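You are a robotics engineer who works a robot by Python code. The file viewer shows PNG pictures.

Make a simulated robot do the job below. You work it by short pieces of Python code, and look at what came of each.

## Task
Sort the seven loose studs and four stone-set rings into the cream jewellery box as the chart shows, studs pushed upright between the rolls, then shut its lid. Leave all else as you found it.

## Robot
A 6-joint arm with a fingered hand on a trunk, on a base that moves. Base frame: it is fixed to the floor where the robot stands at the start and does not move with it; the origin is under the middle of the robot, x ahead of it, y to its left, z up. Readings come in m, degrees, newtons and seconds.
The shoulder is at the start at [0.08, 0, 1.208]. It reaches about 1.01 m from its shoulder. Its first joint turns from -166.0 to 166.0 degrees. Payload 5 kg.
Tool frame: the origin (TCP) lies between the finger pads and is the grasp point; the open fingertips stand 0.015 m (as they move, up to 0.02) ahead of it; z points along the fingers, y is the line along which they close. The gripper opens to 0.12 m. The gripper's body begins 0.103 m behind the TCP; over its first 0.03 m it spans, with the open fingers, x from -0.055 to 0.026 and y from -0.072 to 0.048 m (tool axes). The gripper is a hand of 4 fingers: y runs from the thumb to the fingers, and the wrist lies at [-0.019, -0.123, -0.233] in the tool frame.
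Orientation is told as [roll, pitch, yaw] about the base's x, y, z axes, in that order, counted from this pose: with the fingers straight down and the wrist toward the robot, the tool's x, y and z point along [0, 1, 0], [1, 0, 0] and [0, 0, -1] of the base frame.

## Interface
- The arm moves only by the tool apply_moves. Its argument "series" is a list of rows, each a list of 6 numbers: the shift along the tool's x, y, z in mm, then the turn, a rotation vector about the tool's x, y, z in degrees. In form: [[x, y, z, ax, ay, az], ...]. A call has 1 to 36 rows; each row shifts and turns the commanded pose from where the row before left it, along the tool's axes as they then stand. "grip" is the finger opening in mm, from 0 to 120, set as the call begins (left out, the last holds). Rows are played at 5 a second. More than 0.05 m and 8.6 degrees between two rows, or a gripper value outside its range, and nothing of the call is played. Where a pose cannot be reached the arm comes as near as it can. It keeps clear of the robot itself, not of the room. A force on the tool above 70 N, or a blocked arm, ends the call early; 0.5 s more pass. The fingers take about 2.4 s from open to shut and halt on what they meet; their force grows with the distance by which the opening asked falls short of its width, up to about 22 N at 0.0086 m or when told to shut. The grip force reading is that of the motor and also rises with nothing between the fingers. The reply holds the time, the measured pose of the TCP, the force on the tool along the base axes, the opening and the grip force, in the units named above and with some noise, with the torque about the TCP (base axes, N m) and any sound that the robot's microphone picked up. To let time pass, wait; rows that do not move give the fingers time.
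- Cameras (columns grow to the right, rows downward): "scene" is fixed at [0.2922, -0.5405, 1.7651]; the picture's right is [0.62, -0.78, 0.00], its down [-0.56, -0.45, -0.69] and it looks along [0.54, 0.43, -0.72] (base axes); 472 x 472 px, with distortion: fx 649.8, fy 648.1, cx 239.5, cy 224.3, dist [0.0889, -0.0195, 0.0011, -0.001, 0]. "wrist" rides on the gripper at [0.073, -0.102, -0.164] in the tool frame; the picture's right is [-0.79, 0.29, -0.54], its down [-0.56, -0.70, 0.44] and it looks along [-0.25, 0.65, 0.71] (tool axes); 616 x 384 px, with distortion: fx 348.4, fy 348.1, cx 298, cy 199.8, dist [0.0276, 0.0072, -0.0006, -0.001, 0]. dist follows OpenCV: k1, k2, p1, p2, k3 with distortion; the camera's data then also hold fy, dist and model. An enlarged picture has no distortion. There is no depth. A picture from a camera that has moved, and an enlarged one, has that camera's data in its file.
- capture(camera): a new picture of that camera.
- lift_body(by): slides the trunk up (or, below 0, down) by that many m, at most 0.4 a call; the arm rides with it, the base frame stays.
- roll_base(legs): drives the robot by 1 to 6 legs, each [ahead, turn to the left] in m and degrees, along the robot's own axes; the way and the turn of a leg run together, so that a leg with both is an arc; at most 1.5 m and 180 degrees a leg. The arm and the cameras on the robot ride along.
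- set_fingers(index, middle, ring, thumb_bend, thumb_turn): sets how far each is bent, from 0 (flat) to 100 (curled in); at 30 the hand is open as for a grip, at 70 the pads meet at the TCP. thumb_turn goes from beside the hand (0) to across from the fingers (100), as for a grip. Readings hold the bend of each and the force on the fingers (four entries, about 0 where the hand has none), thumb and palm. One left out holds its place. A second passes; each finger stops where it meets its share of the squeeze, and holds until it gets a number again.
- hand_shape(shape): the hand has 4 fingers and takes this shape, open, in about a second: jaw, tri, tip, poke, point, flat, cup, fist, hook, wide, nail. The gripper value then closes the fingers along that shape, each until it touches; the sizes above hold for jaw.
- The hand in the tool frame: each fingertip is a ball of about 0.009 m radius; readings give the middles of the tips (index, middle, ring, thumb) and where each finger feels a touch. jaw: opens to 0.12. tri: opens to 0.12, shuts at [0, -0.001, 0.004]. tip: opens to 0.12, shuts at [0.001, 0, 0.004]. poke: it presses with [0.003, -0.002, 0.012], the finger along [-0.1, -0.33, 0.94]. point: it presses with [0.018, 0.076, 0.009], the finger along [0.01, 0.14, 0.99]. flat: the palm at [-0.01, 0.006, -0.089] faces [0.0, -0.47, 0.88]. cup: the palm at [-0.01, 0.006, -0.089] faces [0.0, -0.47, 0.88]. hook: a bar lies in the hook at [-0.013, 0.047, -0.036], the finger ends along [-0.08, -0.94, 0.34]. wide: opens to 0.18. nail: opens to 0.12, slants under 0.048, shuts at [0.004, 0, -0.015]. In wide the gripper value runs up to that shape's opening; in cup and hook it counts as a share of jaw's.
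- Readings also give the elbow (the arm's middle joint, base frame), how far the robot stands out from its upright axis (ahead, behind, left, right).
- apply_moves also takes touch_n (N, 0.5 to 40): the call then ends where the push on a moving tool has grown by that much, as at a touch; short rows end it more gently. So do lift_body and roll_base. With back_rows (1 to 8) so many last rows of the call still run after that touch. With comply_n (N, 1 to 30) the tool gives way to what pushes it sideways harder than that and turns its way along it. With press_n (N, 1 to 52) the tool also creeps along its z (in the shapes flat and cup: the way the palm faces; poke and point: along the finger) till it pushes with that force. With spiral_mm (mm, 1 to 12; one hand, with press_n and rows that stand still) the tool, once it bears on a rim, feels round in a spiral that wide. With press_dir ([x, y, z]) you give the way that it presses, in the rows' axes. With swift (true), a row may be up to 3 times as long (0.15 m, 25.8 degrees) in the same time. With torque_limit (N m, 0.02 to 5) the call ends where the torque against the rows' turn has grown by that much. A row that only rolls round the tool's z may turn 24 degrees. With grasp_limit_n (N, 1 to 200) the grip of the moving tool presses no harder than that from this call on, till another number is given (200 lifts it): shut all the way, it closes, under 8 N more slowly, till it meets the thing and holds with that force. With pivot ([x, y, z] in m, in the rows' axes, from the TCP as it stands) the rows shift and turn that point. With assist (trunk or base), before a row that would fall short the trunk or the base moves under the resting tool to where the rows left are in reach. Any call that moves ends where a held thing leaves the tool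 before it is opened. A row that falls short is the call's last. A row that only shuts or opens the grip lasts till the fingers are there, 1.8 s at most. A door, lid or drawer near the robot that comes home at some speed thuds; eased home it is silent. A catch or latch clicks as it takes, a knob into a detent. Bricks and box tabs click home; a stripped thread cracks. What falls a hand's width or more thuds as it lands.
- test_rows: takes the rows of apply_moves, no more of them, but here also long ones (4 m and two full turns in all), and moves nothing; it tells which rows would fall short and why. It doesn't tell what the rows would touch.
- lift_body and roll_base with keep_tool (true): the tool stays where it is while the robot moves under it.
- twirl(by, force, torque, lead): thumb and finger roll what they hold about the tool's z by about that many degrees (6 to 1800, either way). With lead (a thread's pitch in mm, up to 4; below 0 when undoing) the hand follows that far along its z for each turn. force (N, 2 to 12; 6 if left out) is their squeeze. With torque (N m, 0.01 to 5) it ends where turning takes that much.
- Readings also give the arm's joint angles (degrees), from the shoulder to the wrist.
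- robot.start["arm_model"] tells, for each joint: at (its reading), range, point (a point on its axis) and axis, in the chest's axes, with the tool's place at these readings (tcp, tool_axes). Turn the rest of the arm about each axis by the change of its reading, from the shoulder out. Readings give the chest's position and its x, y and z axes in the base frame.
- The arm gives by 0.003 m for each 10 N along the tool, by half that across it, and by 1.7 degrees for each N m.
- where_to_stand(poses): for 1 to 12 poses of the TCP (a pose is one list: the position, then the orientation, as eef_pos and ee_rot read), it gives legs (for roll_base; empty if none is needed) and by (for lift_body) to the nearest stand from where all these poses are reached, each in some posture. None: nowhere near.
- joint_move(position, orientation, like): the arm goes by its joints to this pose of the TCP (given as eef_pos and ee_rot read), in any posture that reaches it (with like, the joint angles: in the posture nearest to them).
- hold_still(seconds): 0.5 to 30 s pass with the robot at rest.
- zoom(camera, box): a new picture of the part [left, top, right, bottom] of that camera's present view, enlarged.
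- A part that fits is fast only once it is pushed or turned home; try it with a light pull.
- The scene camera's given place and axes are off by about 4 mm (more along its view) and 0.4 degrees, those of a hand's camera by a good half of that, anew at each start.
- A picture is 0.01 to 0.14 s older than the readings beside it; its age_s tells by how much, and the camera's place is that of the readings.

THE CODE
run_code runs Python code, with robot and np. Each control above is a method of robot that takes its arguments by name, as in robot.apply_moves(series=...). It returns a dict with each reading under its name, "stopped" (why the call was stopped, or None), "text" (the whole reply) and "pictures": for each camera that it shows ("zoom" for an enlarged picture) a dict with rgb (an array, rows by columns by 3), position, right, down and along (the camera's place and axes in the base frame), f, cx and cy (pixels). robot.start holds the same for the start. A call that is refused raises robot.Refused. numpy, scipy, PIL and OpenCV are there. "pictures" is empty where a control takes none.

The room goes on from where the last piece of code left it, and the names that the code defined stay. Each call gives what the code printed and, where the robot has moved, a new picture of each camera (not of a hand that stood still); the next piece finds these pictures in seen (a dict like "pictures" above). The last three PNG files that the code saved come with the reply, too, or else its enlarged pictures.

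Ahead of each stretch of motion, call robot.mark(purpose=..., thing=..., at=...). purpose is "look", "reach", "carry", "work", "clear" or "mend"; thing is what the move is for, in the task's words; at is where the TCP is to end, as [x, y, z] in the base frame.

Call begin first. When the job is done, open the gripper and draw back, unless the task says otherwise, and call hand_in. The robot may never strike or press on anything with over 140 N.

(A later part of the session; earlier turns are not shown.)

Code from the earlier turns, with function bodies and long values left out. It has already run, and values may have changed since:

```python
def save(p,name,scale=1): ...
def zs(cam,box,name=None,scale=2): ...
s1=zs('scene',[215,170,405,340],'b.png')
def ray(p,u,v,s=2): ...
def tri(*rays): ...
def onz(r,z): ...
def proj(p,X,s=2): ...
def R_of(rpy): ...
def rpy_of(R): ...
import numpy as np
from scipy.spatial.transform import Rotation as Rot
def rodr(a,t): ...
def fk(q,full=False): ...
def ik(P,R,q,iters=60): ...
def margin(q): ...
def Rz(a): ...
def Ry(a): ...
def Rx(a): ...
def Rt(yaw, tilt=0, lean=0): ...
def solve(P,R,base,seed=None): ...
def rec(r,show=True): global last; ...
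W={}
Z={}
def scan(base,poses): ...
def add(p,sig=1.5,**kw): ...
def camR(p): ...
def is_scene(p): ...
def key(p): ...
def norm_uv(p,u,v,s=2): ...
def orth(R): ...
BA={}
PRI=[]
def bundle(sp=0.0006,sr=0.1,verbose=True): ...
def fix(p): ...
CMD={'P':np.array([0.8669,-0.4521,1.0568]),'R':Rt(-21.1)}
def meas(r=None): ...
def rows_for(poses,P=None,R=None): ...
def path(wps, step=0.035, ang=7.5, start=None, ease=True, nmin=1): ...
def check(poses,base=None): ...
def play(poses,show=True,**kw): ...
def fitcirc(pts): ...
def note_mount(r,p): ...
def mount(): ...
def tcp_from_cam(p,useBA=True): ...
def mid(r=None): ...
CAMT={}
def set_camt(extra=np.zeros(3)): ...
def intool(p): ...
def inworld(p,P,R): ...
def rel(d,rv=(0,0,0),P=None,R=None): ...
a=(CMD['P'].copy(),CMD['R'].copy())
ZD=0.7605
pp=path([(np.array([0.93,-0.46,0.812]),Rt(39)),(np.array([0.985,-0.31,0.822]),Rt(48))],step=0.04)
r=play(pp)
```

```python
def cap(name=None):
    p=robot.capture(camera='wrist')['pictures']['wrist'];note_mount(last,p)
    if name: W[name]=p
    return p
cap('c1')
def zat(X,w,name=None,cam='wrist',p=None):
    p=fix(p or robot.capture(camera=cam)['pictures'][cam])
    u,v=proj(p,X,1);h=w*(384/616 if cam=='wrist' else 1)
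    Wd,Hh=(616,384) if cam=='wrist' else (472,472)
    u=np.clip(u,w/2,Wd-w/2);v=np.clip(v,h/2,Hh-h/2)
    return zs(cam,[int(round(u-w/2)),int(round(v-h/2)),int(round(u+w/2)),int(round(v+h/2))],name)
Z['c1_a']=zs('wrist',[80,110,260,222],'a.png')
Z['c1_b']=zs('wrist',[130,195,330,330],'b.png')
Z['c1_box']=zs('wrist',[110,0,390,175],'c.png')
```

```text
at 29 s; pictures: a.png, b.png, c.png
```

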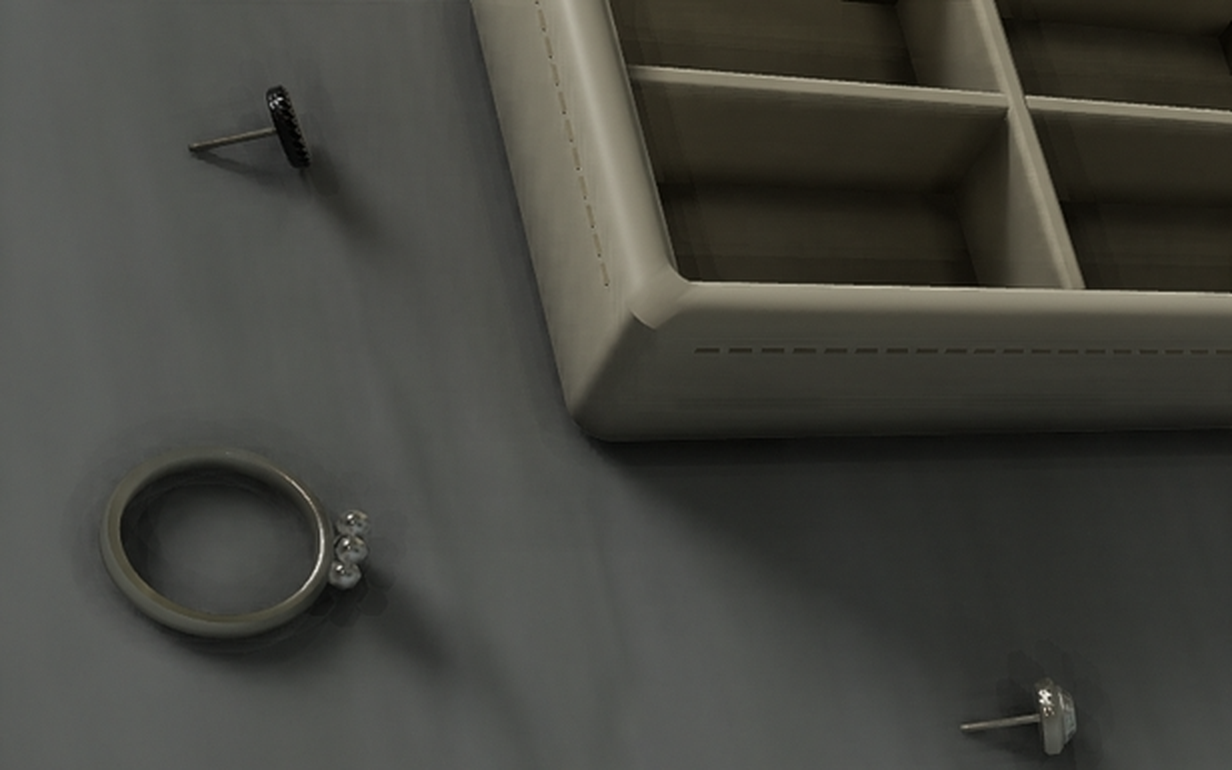

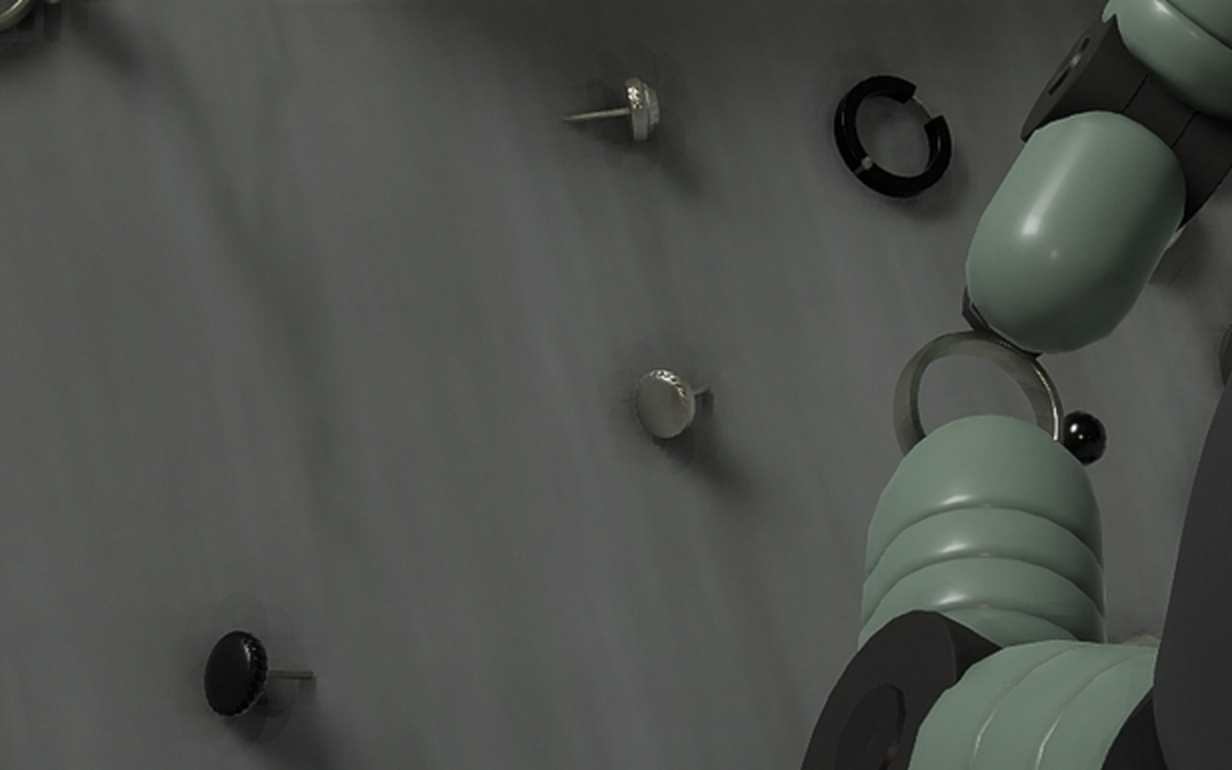

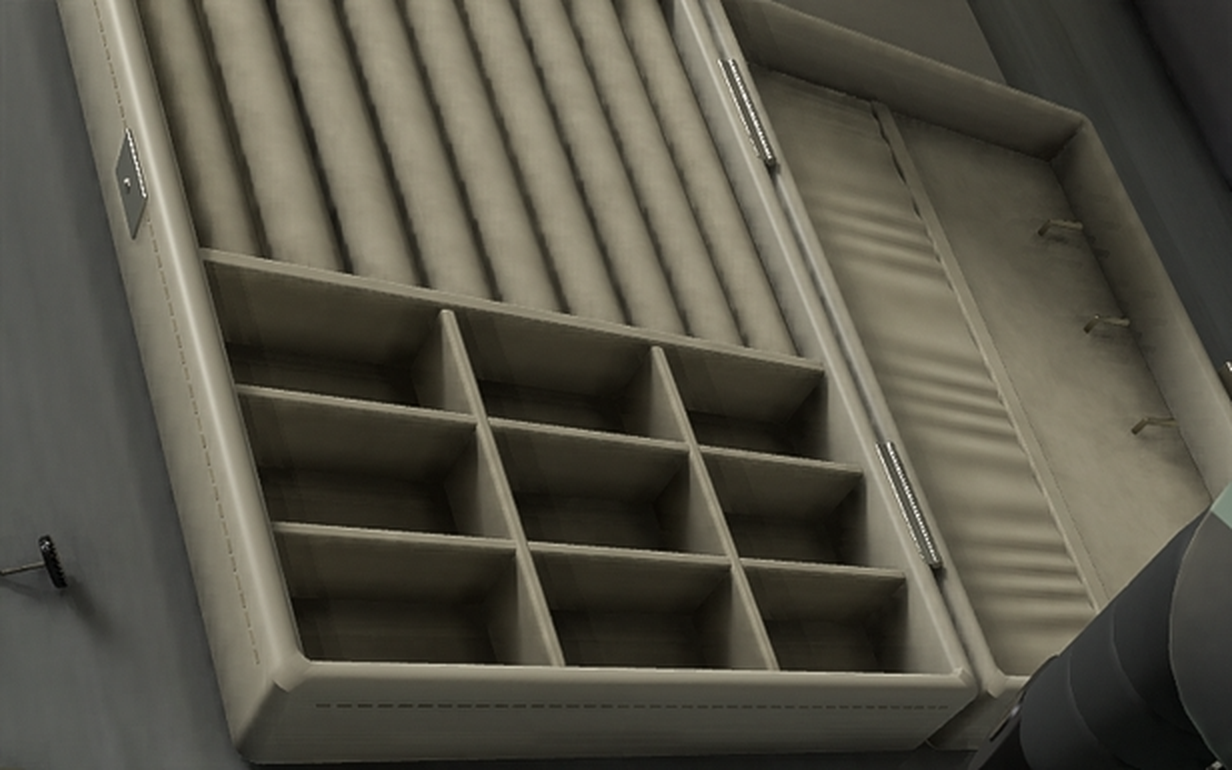

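```python
add(Z['c1_box'],2,clasp=(127,182),divfront=(202,253),div2=(447,313),div1=(657,350),divback=(822,367),x21=(481,420),x11=(695,448),x22=(521,542),x12=(734,562))
add(s1,2,x22=(508,692),x12=(573,618))
add(Z['c1_a'],3,b1=(289,126),b1t=(191,148),flower=(217,543),cr=(1053,716),crt=(962,728),x22=(1017,101))
add(Z['c1_b'],2.5,cr=(641,109),crt=(564,120),s1=(665,404),s1t=(711,390),b2=(237,673),b2t=(313,676),hoop=(893,135))
add(Z['r2'],3,bring=(594,392),bstone=(694,416))
for f in ['b1t','crt','s1t','b2t','s2t','h1t','h2t']: PRI.append((f,2,0.7610,0.001))
bundle()
set_camt();print(CAMT['t'])
p=intool(Z['c1_b']);print('ring in tool',onz(ray(p,979,412),-0.007),onz(ray(p,1082,437),-0.008))
```

```text
mount [ 0.98  2.1   0.28 -0.11 -0.02  0.07] +- [1.06 1.25 0.87 0.13 0.13 0.1 ]
scene [ 0.33 -3.47  3.89  0.7   0.44  0.09] +- [3.76 3.89 2.41 0.17 0.17 0.13]
rms 0.3974150072028698
[0.491 0.006 1.061] [ 0.06  0.29  0.01 -0.07  0.02  0.05]
[0.491 0.005 1.301] [-0.05  0.01 -0.11  0.02 -0.01 -0.02]
[ 0.8   -0.347  1.302] [-0.03 -0.07  0.53  0.05  0.04 -0.01]
[ 0.801 -0.348  1.221] [ 0.13 -0.08 -0.28 -0.02  0.02  0.04]
[ 0.556 -0.446  1.302] [-0.12  0.07 -0.07 -0.01 -0.04 -0.02]
[ 0.775 -0.534  0.969] [ 0.07 -0.14 -0.08  0.    0.01 -0.03]
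[ 0.863 -0.336  0.984] [ 0.2  -0.31  0.12  0.04 -0.02 -0.  ]
[ 0.775 -0.536  0.92 ] [-0.21  0.35 -0.06 -0.03 -0.02  0.01]
clasp        [ 0.9447 -0.1067  0.7783] [1.  1.2 0.9]
chartcorner  [1.057  0.0166 0.7629] [2.  1.3 1.6]
FLtop_in     [ 0.9501 -0.0056  0.7858] [1.6 1.1 1.4]
BLtop_in     [ 1.0898 -0.004   0.7863] [1.9 1.3 1.5]
divback      [ 1.0893 -0.1242  0.7826] [1.3 1.3 1. ]
div1         [ 1.044  -0.1281  0.7828] [1.2 1.3 1. ]
div2         [ 0.9972 -0.1283  0.7827] [1.1 1.2 0.9]
divfront     [ 0.9529 -0.1254  0.7838] [1.  1.2 0.9]
x11          [ 1.0444 -0.1536  0.7831] [1.2 1.3 1. ]
x21          [ 0.9972 -0.1537  0.7828] [1.1 1.2 0.9]
lidtab       [ 1.2501 -0.104   0.7896] [2.2 1.5 1.6]
hingeL       [ 1.0955 -0.0321  0.7869] [2.  1.4 1.4]
hingeR       [ 1.0984 -0.1803  0.7854] [1.8 1.4 1.3]
b1           [ 0.9245 -0.1782  0.7646] [1.  1.2 0.9]
b1t          [ 0.9158 -0.1795  0.7616] [1.  1.1 0.7]
cr           [ 0.9909 -0.2502  0.7643] [1.2 1.2 1.2]
crt          [ 0.9816 -0.2493  0.7609] [1.1 1.1 0.8]
s1           [ 0.9828 -0.2895  0.7646] [1.  1.1 0.7]
b2           [ 0.9271 -0.3083  0.7644] [0.9 1.  0.7]
b2t          [ 0.9357 -0.3102  0.7608] [1.  1.  0.6]
s2           [ 0.9213 -0.3439  0.7642] [1.  1.  0.7]
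s2t          [ 0.9295 -0.3414  0.7609] [1.  1.  0.6]
flower       [ 0.912  -0.2243  0.7627] [1.  1.1 1. ]
hoop         [ 1.0311 -0.257   0.7619] [1.5 1.2 1.8]
h1           [ 0.9543 -0.3703  0.7642] [1.  1.  0.7]
h2           [ 0.9079 -0.4254  0.7642] [1.  1.  0.8]
pearlball    [ 0.9572 -0.4284  0.7627] [1.1 1.  0.8]
pearl        [ 0.9684 -0.4274  0.7614] [1.1 1.  0.8]
h1t          [ 0.9632 -0.3709  0.7609] [1.  1.  0.6]
h2t          [ 0.9167 -0.4242  0.7608] [1.  1.  0.6]
s1t          [ 0.9911 -0.2881  0.7611] [1.  1.1 0.6]
bring        [ 0.8975 -0.5373  0.7617] [1.2 1.  1.1]
bstone       [ 0.906  -0.5441  0.7627] [1.2 1.  1.1]
thin         [ 1.0875 -0.2612  0.7627] [2.5 1.4 3.5]
plate        [ 1.0713 -0.2714  0.763 ] [1.3 1.2 0.9]
cross        [ 1.168  -0.3109  0.7623] [1.7 1.3 1.1]
wingtip      [ 1.0974 -0.3615  0.7616] [1.4 1.2 1. ]
beaded       [ 1.064  -0.3477  0.7616] [1.3 1.1 0.9]
x22          [ 0.9978 -0.1811  0.7829] [1.7 1.9 2.2]
x12          [ 1.0451 -0.1805  0.782 ] [2.3 2.  2.5]
[ 0.0716 -0.1013 -0.1645]
ring in tool [ 0.003  -0.0013 -0.007 ] [-0.0081  0.0021 -0.008 ]
at 29 s; pictures: none, as the robot has not moved
```

```python
def resync(w=0.6):
    # blend the tracked pose with what the readings and the camera say
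    p=robot.capture(camera='wrist')['pictures']['wrist']
    Pc,Rc=tcp_from_cam(p);Pm,Rm=meas()
    Pe=(Pc+Pm)/2;Re=Rot.from_matrix([Rc,Rm]).mean().as_matrix()
    CMD['P']=CMD['P']+w*(Pe-CMD['P'])
    CMD['R']=Rot.from_rotvec(w*Rot.from_matrix(Re@CMD['R'].T).as_rotvec()).as_matrix()@CMD['R']
resync()
cell=np.array([1.0205,-0.1672,0])
Rg=Rt(55)
tg=cell-Rg@np.array([0.0025,-0.002,0]);tg[2]=0.7815
pp=path([(np.array([1.015,-0.2,0.812]),Rt(53)),(tg+[0,0,0.012],Rg),(tg,Rg)],step=0.03)
print(check(pp),tg)
r=play(pp);cap('c2')
Z['c2']=zs('wrist',[220,200,380,330],'a.png')
Z['c2_box']=zs('wrist',[90,20,370,240],'b.png')
```

```text
('margin 27, max step 3', array([-14.,  27.,  69.,  33., -78., -64.])) [ 1.0237 -0.167   0.7815]
t 30.6 rows 7 stop None pos [1.0233, -0.1671, 0.7808] err mm [-0.4 -0.1 -0.7] deg [0.06 0.08 0.1 ] F [1.3, -1.1, -0.4] open 0.0086 ff [4.2, 0.1, 0.0, 0.0, 4.2, 0.0] chest z 1.3697
  tips [0.0049, 0.012, -0.014] [0.0032, -0.0189, -0.0155] {'touch': [[0.0004, 0.0053, -0.007], None, None, [0.0005, -0.012, -0.0069]], "joints allow a turn about the tool's z of": [170.0, -40.0], 'stops so far': 1}
at 31 s; pictures: scene, wrist, a.png, b.png
```

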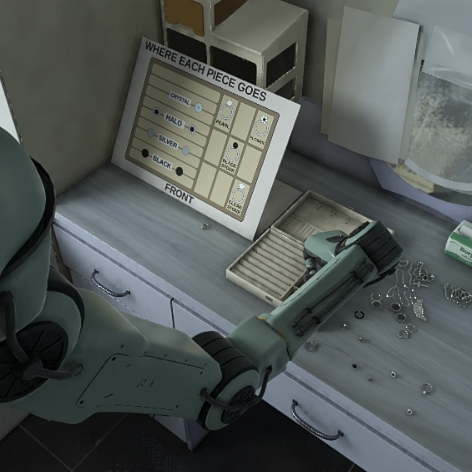

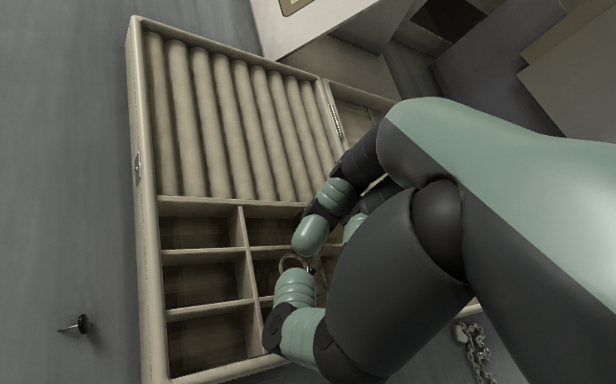

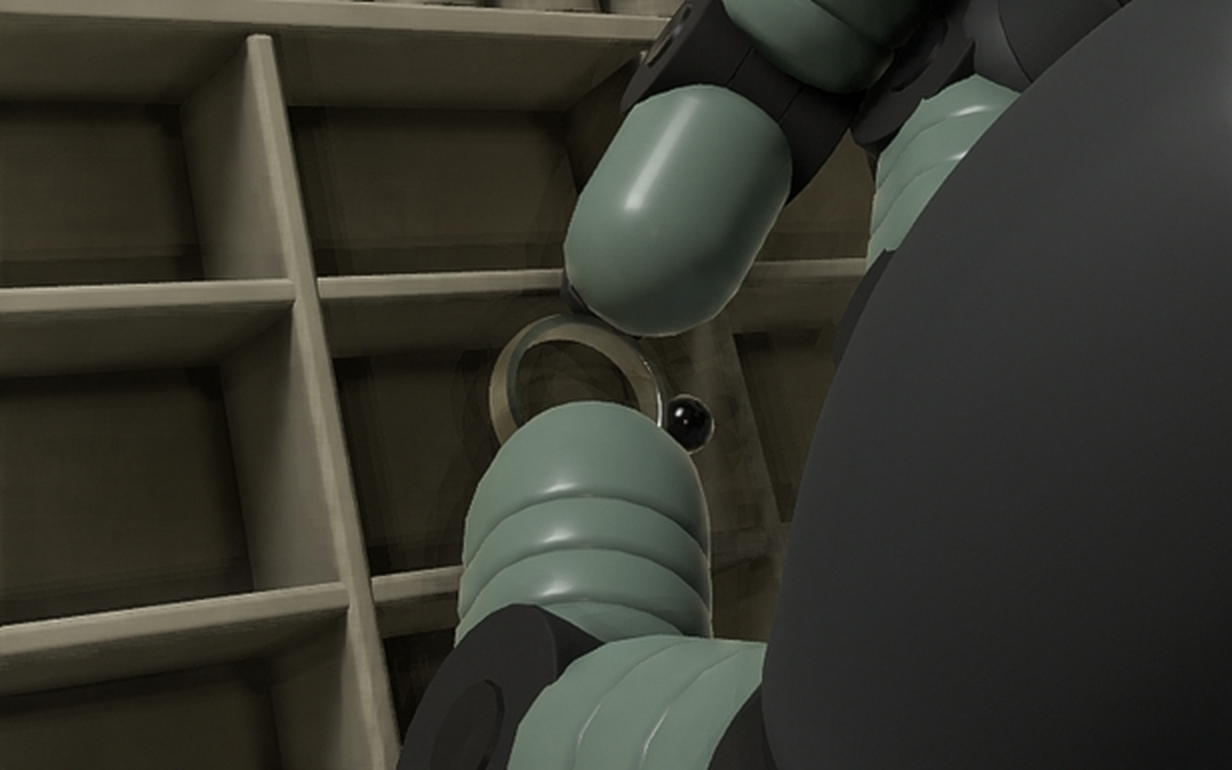

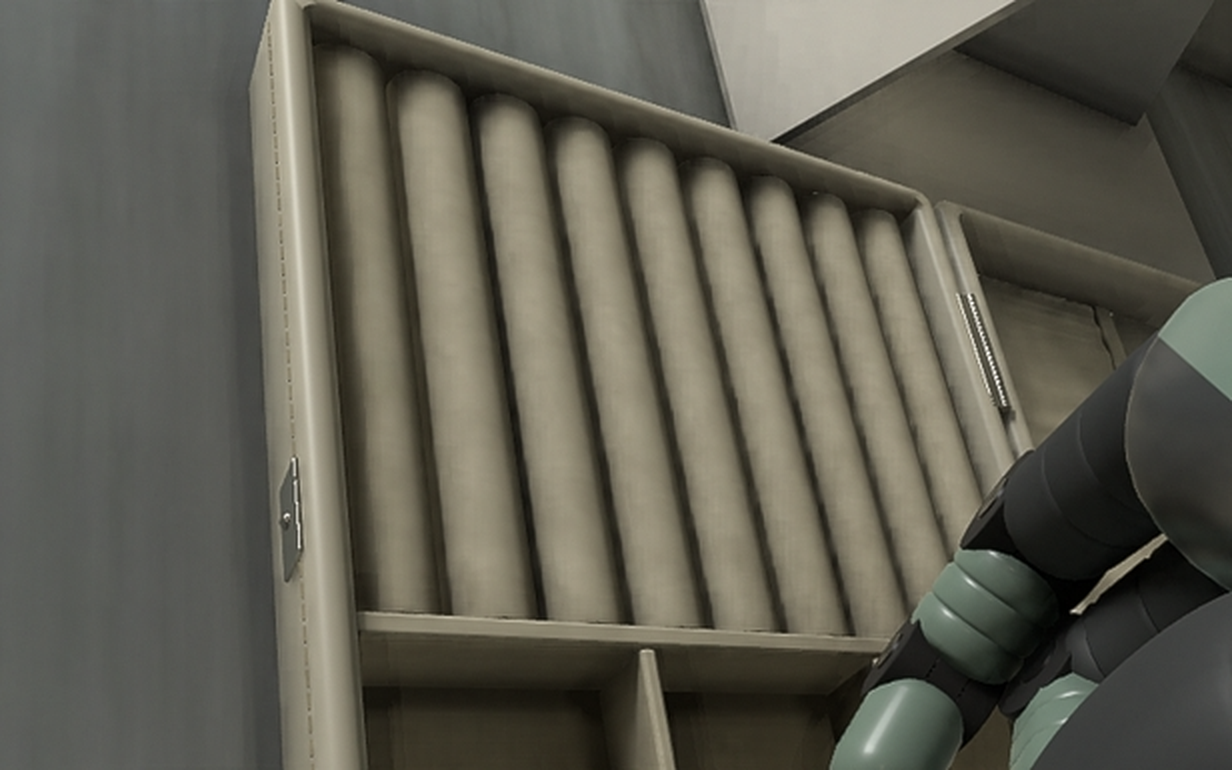

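```python
add(Z['c2'],3,x21=(304,289),x22=(358,592),div2=(259,37))
add(Z['c2_box'],2,clasp=(286,518),divfront=(359,620),div2=(646,652),FLtop_in=(311,6),BLtop_in=(920,199),hingeL=(966,294))
Z['c2_b1']=zs('wrist',[30,295,130,357],'a.png')
bundle(verbose=False);set_camt()
p=fix(Z['c2'])
Pc,Rc=tcp_from_cam(Z['c2']);print(Pc)
for k in ['x21','x22','div2','x11','x12','divfront','FLtop_in','BLtop_in']: print(k,BA['X'][k])
print('ring',onz(ray(p,577,407),Pc[2]+0.007),'stone',onz(ray(p,688,424),Pc[2]+0.008))
print(onz(ray(p,560,279),0.783),onz(ray(p,460,578),0.783))
```

```text
mount [ 1.16  1.95  0.54 -0.14 -0.03  0.04] +- [1.   1.16 0.81 0.12 0.12 0.09]
scene [ 1.26 -3.76  4.73  0.66  0.41  0.07] +- [3.71 3.83 2.22 0.17 0.17 0.12]
rms 0.4156608481401115
[ 1.0245 -0.1679  0.7804]
x21 [ 0.997  -0.1541  0.7827]
x22 [ 0.9971 -0.1817  0.7832]
div2 [ 0.9968 -0.1286  0.7826]
x11 [ 1.0439 -0.154   0.783 ]
x12 [ 1.0447 -0.1808  0.7818]
divfront [ 0.9523 -0.1261  0.7837]
FLtop_in [ 0.9502 -0.0059  0.7858]
BLtop_in [ 1.0887 -0.0045  0.7866]
ring [ 1.0209 -0.1681  0.7874] stone [ 1.0326 -0.1708  0.7884]
[ 1.0254 -0.1539  0.783 ] [ 1.0075 -0.1816  0.783 ]
at 31 s; pictures: a.png
```

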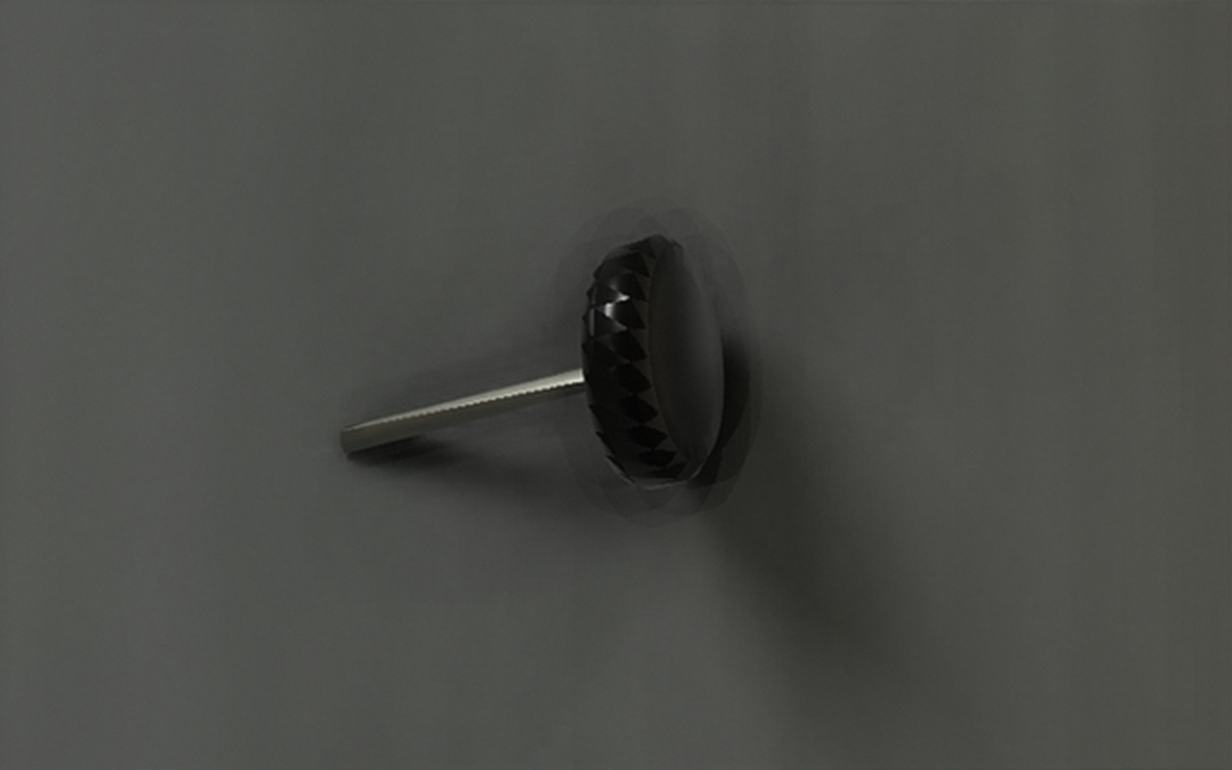

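```python
def onplane(r,P0,n):
    o,d=r;n=np.array(n,float);return o+d*((np.array(P0)-o)@n)/(d@n)
print('middle DIP',onplane(ray(intool(Z['h1_tips']),858,264),[-0.001,0,0],[1,0,0]),'index DIP',onplane(ray(intool(Z['r3']),675,35),[0.015,0,0],[1,0,0]),'thumb IP',onplane(ray(intool(Z['r3']),475,740),[0.015,0,0],[1,0,0]))
pf=fix(Z['c1_a']);F=onz(ray(pf,352,548),0.7645);print('flower stone',F,np.degrees(np.arctan2(*(F-BA['X']['flower'])[[1,0]])))
robot.mark(purpose='clear',thing='black stone ring',at=[1.024,-0.168,0.779])
a=rel([0,0,1.5])
r=play([a,a,a],grip=28)
print(r['text'])
Z['c3']=zs('wrist',[220,200,380,330],'a.png')
```

```text
middle DIP [-0.001   0.0014 -0.0431] index DIP [ 0.015   0.0252 -0.0271] thumb IP [ 0.015  -0.0478 -0.0376]
flower stone [ 0.9227 -0.2267  0.7645] -10.645550025372733
t 31.6 rows 3 stop None pos [1.024, -0.167, 0.7796] err mm [ 0.3 -0.  -0.4] deg [0.06 0.08 0.1 ] F [-0.3, -0.1, -0.1] open 0.0274 ff [0.0, 0.0, 0.0, 0.0, 0.0, 0.1] chest z 1.3697
  tips [0.0046, 0.0219, -0.0131] [0.0035, -0.0259, -0.0164] {'mean force': [-0.06, -0.22, -0.13], "joints allow a turn about the tool's z of": [160.0, -40.0], 'stops so far': 1}
clock: 31.6
eef_pos: [1.024, -0.167, 0.7796]
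ee_rot: [0.1, 0.0, 55.1]
ft_force: [-0.3, -0.1, -0.1]
mean force: [-0.06, -0.22, -0.13]
wrist_torque: [-0.03, 0.02, 0.01]
opening: 0.0274
finger_force: 0.0
shape: nail
bend: [71.0, 95.0, 97.0, 48.0, 100.0]
finger forces: [0.0, 0.0, 0.0, 0.0, 0.0, 0.1]
fingertips: [[0.0046, 0.0219, -0.0131], [-0.0123, -0.004, -0.0588], [-0.0333, -0.0077, -0.0683], [0.0035, -0.0259, -0.0164]]
joint angles: [-13.5, 26.7, 0.0, 68.1, 33.2, -78.0, -64.7]
elbow: [0.631, -0.232, 1.0207]
joints allow a turn about the tool's z of: [160.0, -40.0]
trunk travel left (down, up): [-0.648, 0.192]
robot x, y, heading: [0.3411, -0.1768, -21.3]
stands out: [0.698, 0.296, 0.338, 0.338]
chest position: [0.341, -0.1772, 1.3697]
chest axes: [[0.9335, -0.3587, -0.0001], [0.3587, 0.9335, -0.0001], [0.0001, 0.0, 1.0]]
stops so far: 1
at 32 s; pictures: scene, wrist, a.png
```

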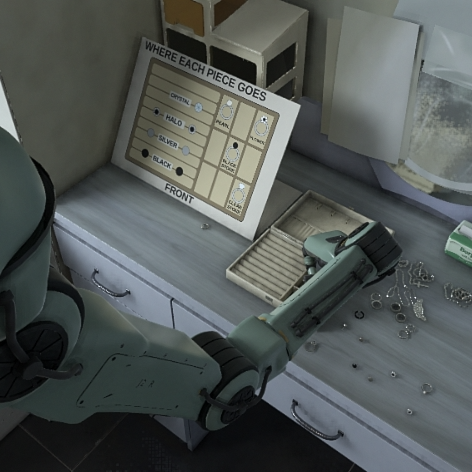

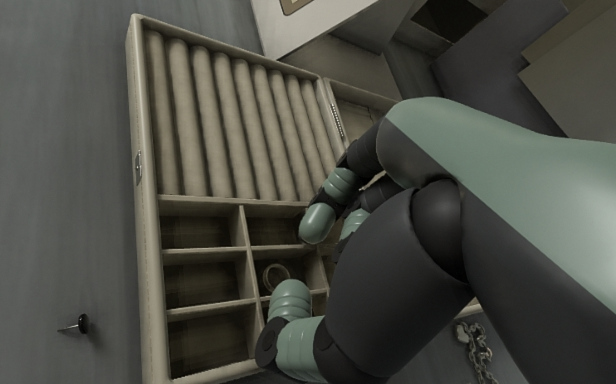

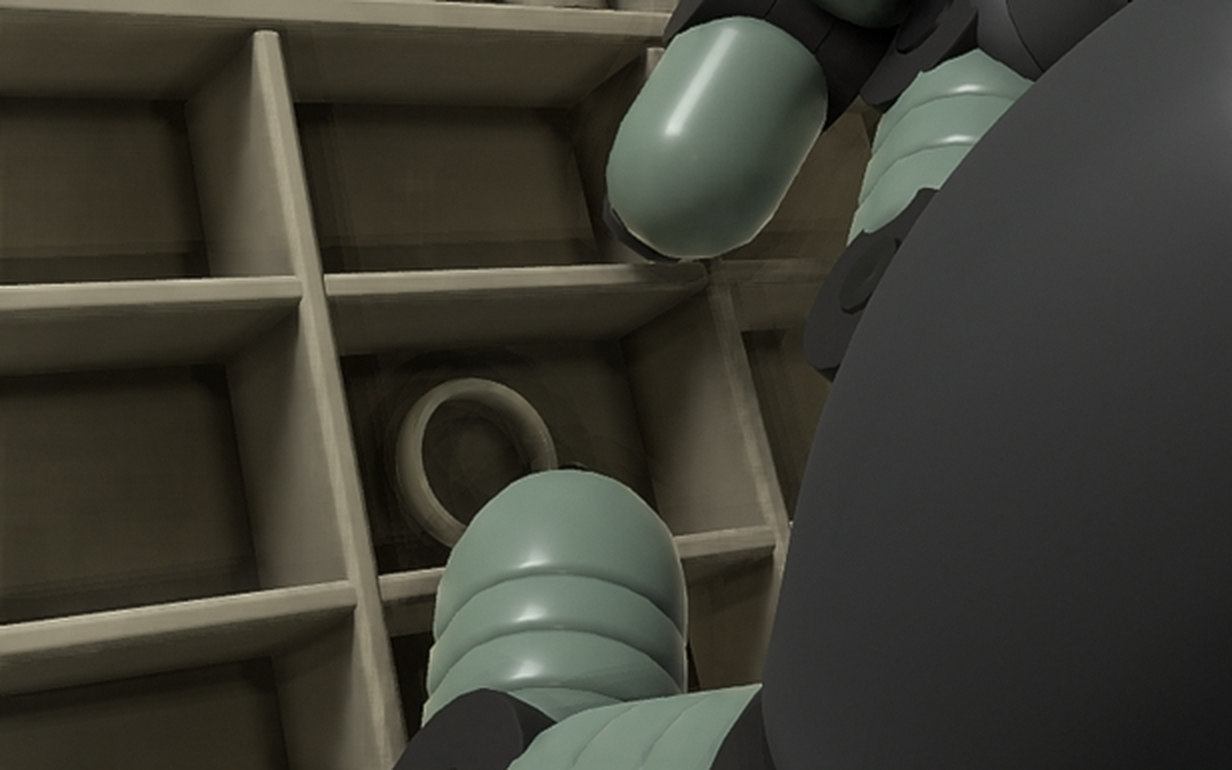

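```python
add(Z['c3'],3,x21=(311,286),x22=(364,589),div2=(265,33),x12=(782,533))
resync()
Rg=Rt(70)
ringoff=np.array([0.0032,-0.002,0])
tg=np.r_[BA['X']['flower'][:2],0]-Rg@ringoff;tg[2]=ZD+0.0005
P=CMD['P']
pp=path([(P+[-0.008,-0.004,0.022],Rt(56)),(np.array([0.94,-0.215,0.806]),Rt(66)),(tg+[0,0,0.018],Rg),(tg,Rg)],step=0.028)
print(check(pp),tg)
robot.mark(purpose='reach',thing='flower ring',at=[round(float(v),4) for v in tg])
r=play(pp);cap('f1')
Z['f1']=zs('wrist',[220,200,380,330],'a.png')
```

```text
('margin 19, max step 4', array([ -5.,  17.,  80.,  37., -93., -83.])) [ 0.9154 -0.2238  0.761 ]
t 33.7 rows 8 stop None pos [0.9153, -0.2234, 0.7598] err mm [-0.1  0.4 -1.2] deg [ 0.09 -0.03 -0.  ] F [0.2, 0.1, 0.1] open 0.0281 ff [0.0, 0.0, 0.1, 0.0, 0.0, 0.0] chest z 1.3697
  tips [0.0037, 0.0238, -0.0141] [0.0034, -0.0232, -0.0171] {"joints allow a turn about the tool's z of": [190.0, -80.0], 'stops so far': 1}
at 34 s; pictures: scene, wrist, a.png
```

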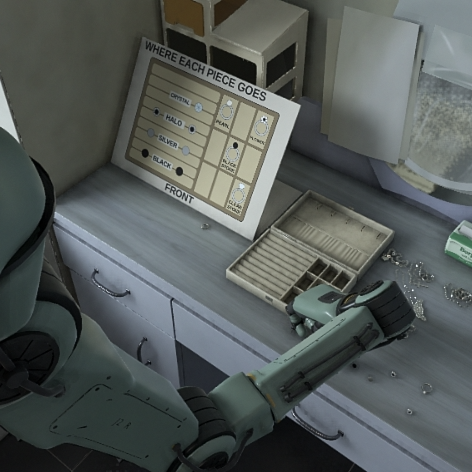

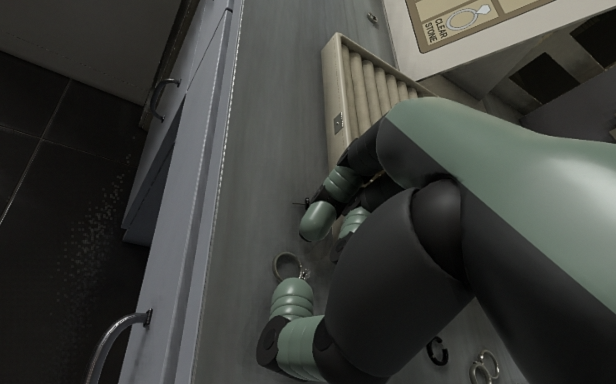

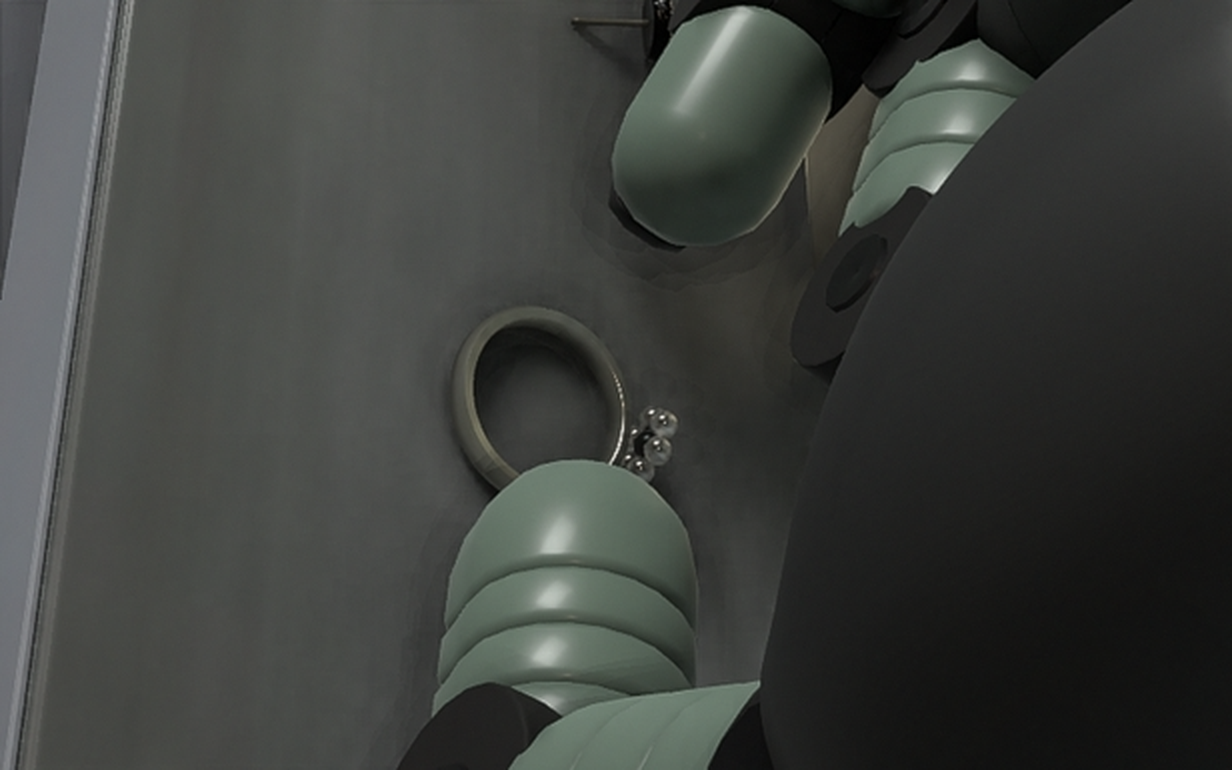

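```python
Pc=tcp_from_cam(Z['f1'])[0];print(Pc)
p=intool(Z['f1']);zt=(Pc[2]+last['eef_pos'][2])/2-0.7627
print(onz(ray(p,541,403),zt),mid())
Z['f1_thin']=zs('wrist',[450,335,530,384],'a.png')
Z['f1_sc']=zs('scene',[260,260,360,360],'b.png')
```

```text
[ 0.917  -0.2251  0.7598]
[ 0.0047 -0.0014 -0.0029] [ 0.0036  0.0003 -0.0156]
at 34 s; pictures: a.png, b.png
```

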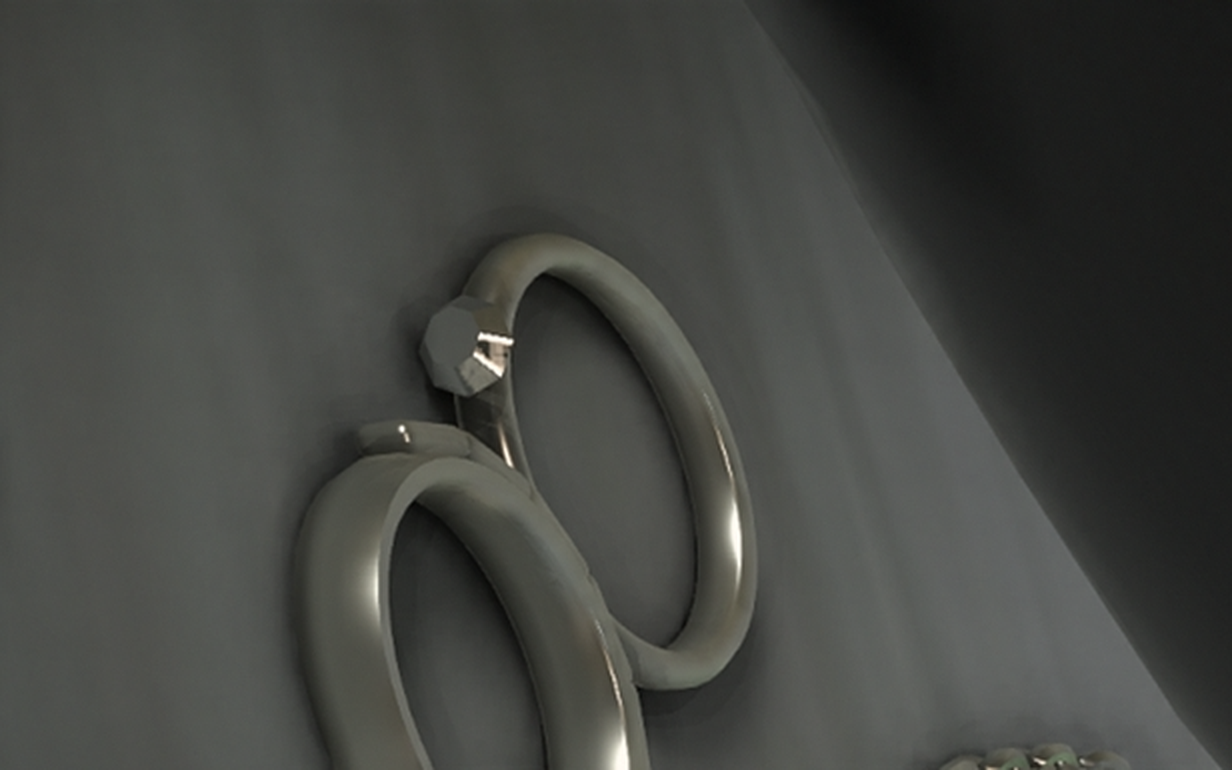

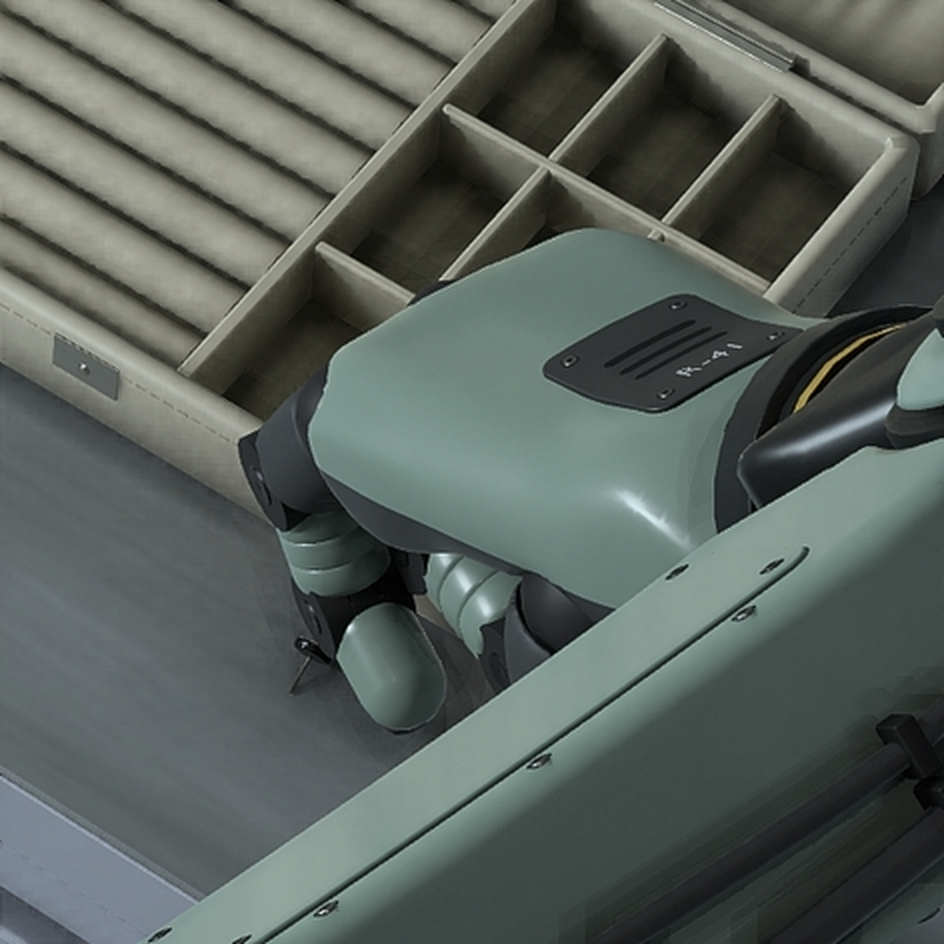

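```python
def pinch_ring(dx,dy,dz=3.0):
    a=rel([dx,dy,dz])
    r=play([a,a,a,a],press_n=3)
    a=(CMD['P'].copy(),CMD['R'].copy())
    r=play([a]*6,grip=0,grasp_limit_n=5,press_n=3)
    return r
r=pinch_ring(1.3,-0.5)
Z['f2']=zs('wrist',[220,200,380,330],'a.png')
if r['finger forces'][4]>2 and r['opening']>0.005:
    robot.mark(purpose='carry',thing='flower ring',at=[1.069,-0.194,0.783])
    r=play([rel([0,0,-8*i]) for i in (1,2,3,4)]);cap('f3')
    Z['f3']=zs('wrist',[220,200,380,330],'b.png')
```

```text
t 34.7 rows 4 stop None pos [0.9143, -0.225, 0.7578] err mm [ 0.3 -1.1 -0.2] deg [ 0.27 -0.42 -0.1 ] F [-1.0, -0.2, 3.2] open 0.028 ff [0.0, 3.5, 0.0, 0.0, 0.1, 0.1] chest z 1.3696
  tips [0.0037, 0.0238, -0.0141] [0.0034, -0.0232, -0.0171] {'mean force': [-0.23, -0.4, 4.28], 'touch': [None, [-0.0167, 0.0398, -0.0262], None, None], "joints allow a turn about the tool's z of": [190.0, -80.0], 'stops so far': 1}
t 37.4 rows 6 stop None pos [0.9141, -0.2231, 0.7583] err mm [-0.2  1.9  0.5] deg [ 0.12 -0.26  0.2 ] F [-0.7, 0.4, 1.9] open 0.0 ff [0.0, 1.6, 0.0, 0.1, 0.1, 0.0] chest z 1.3697
  tips [0.0066, 0.0047, -0.0143] [0.0024, -0.0091, -0.0168] {'mean force': [-0.14, 0.09, 2.47], 'touch': [None, [-0.0132, 0.0328, -0.0302], None, None], "joints allow a turn about the tool's z of": [190.0, -80.0], 'stops so far': 1}
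at 37 s; pictures: scene, wrist, a.png
```

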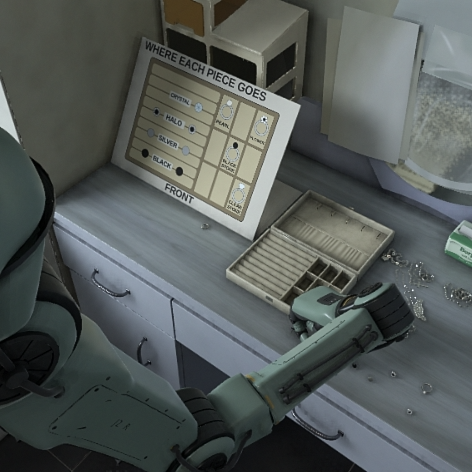

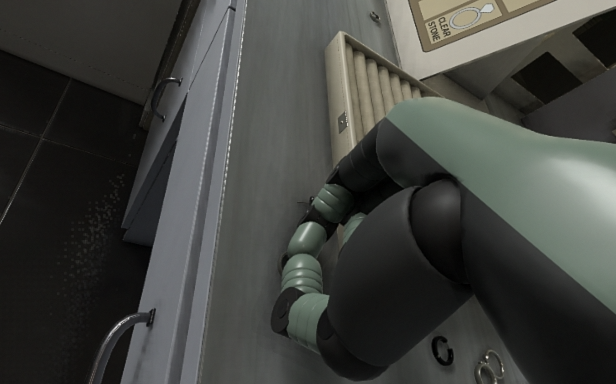

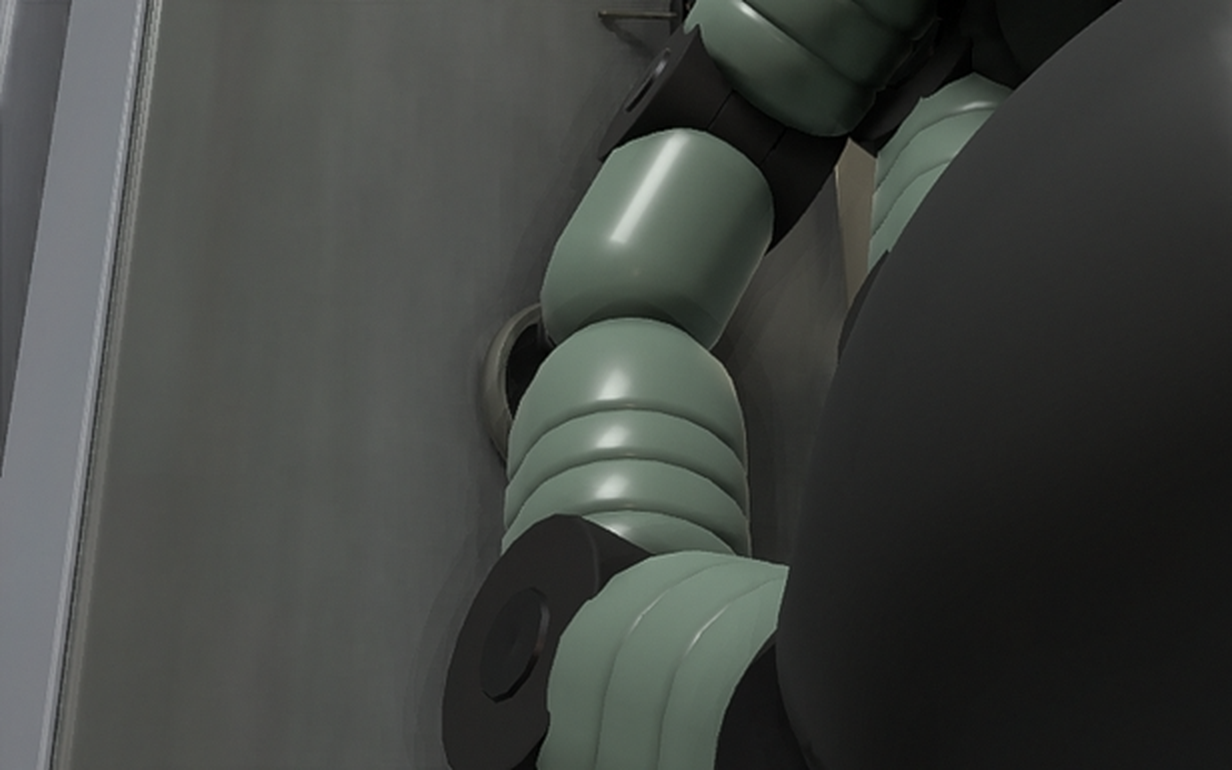

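```python
resync(0.5)
Rg=Rt(105,-4)
nailpt=np.array([0.0035,-0.001,-0.0062])
fl=np.r_[BA['X']['flower'][:2],ZD]
tg=fl+[0,0,0.005]-Rg@nailpt
P=CMD['P']
pp=path([(P+[-0.001,0,0.007],Rt(76,-1)),(tg+[0,0,0.005],Rt(98,-3)),(tg,Rg)],step=0.02)
print(check(pp),tg)
robot.mark(purpose='mend',thing='flower ring',at=[round(float(v),4) for v in tg])
r=play(pp,grip=28);cap('f4')
Z['f4']=zs('wrist',[220,200,380,330],'a.png')
Z['f4_sc']=zs('scene',[220,220,340,340],'b.png')
```

```text
('margin 9, max step 7', array([  -7.,   25.,   67.,   35., -106., -115.])) [ 0.9152 -0.2227  0.7596]
t 38.9 rows 6 stop None pos [0.9156, -0.2236, 0.7572] err mm [ 0.4 -0.9 -2.4] deg [ 0.15 -0.17 -0.1 ] F [-0.3, -0.5, 0.5] open 0.0277 ff [0.0, 0.1, 0.0, 0.0, 0.1, 0.1] chest z 1.3697
  tips [0.004, 0.0233, -0.0148] [0.0033, -0.0245, -0.016] {"joints allow a turn about the tool's z of": [230.0, -40.0], 'stops so far': 1}
at 39 s; pictures: scene, wrist, a.png, b.png
```

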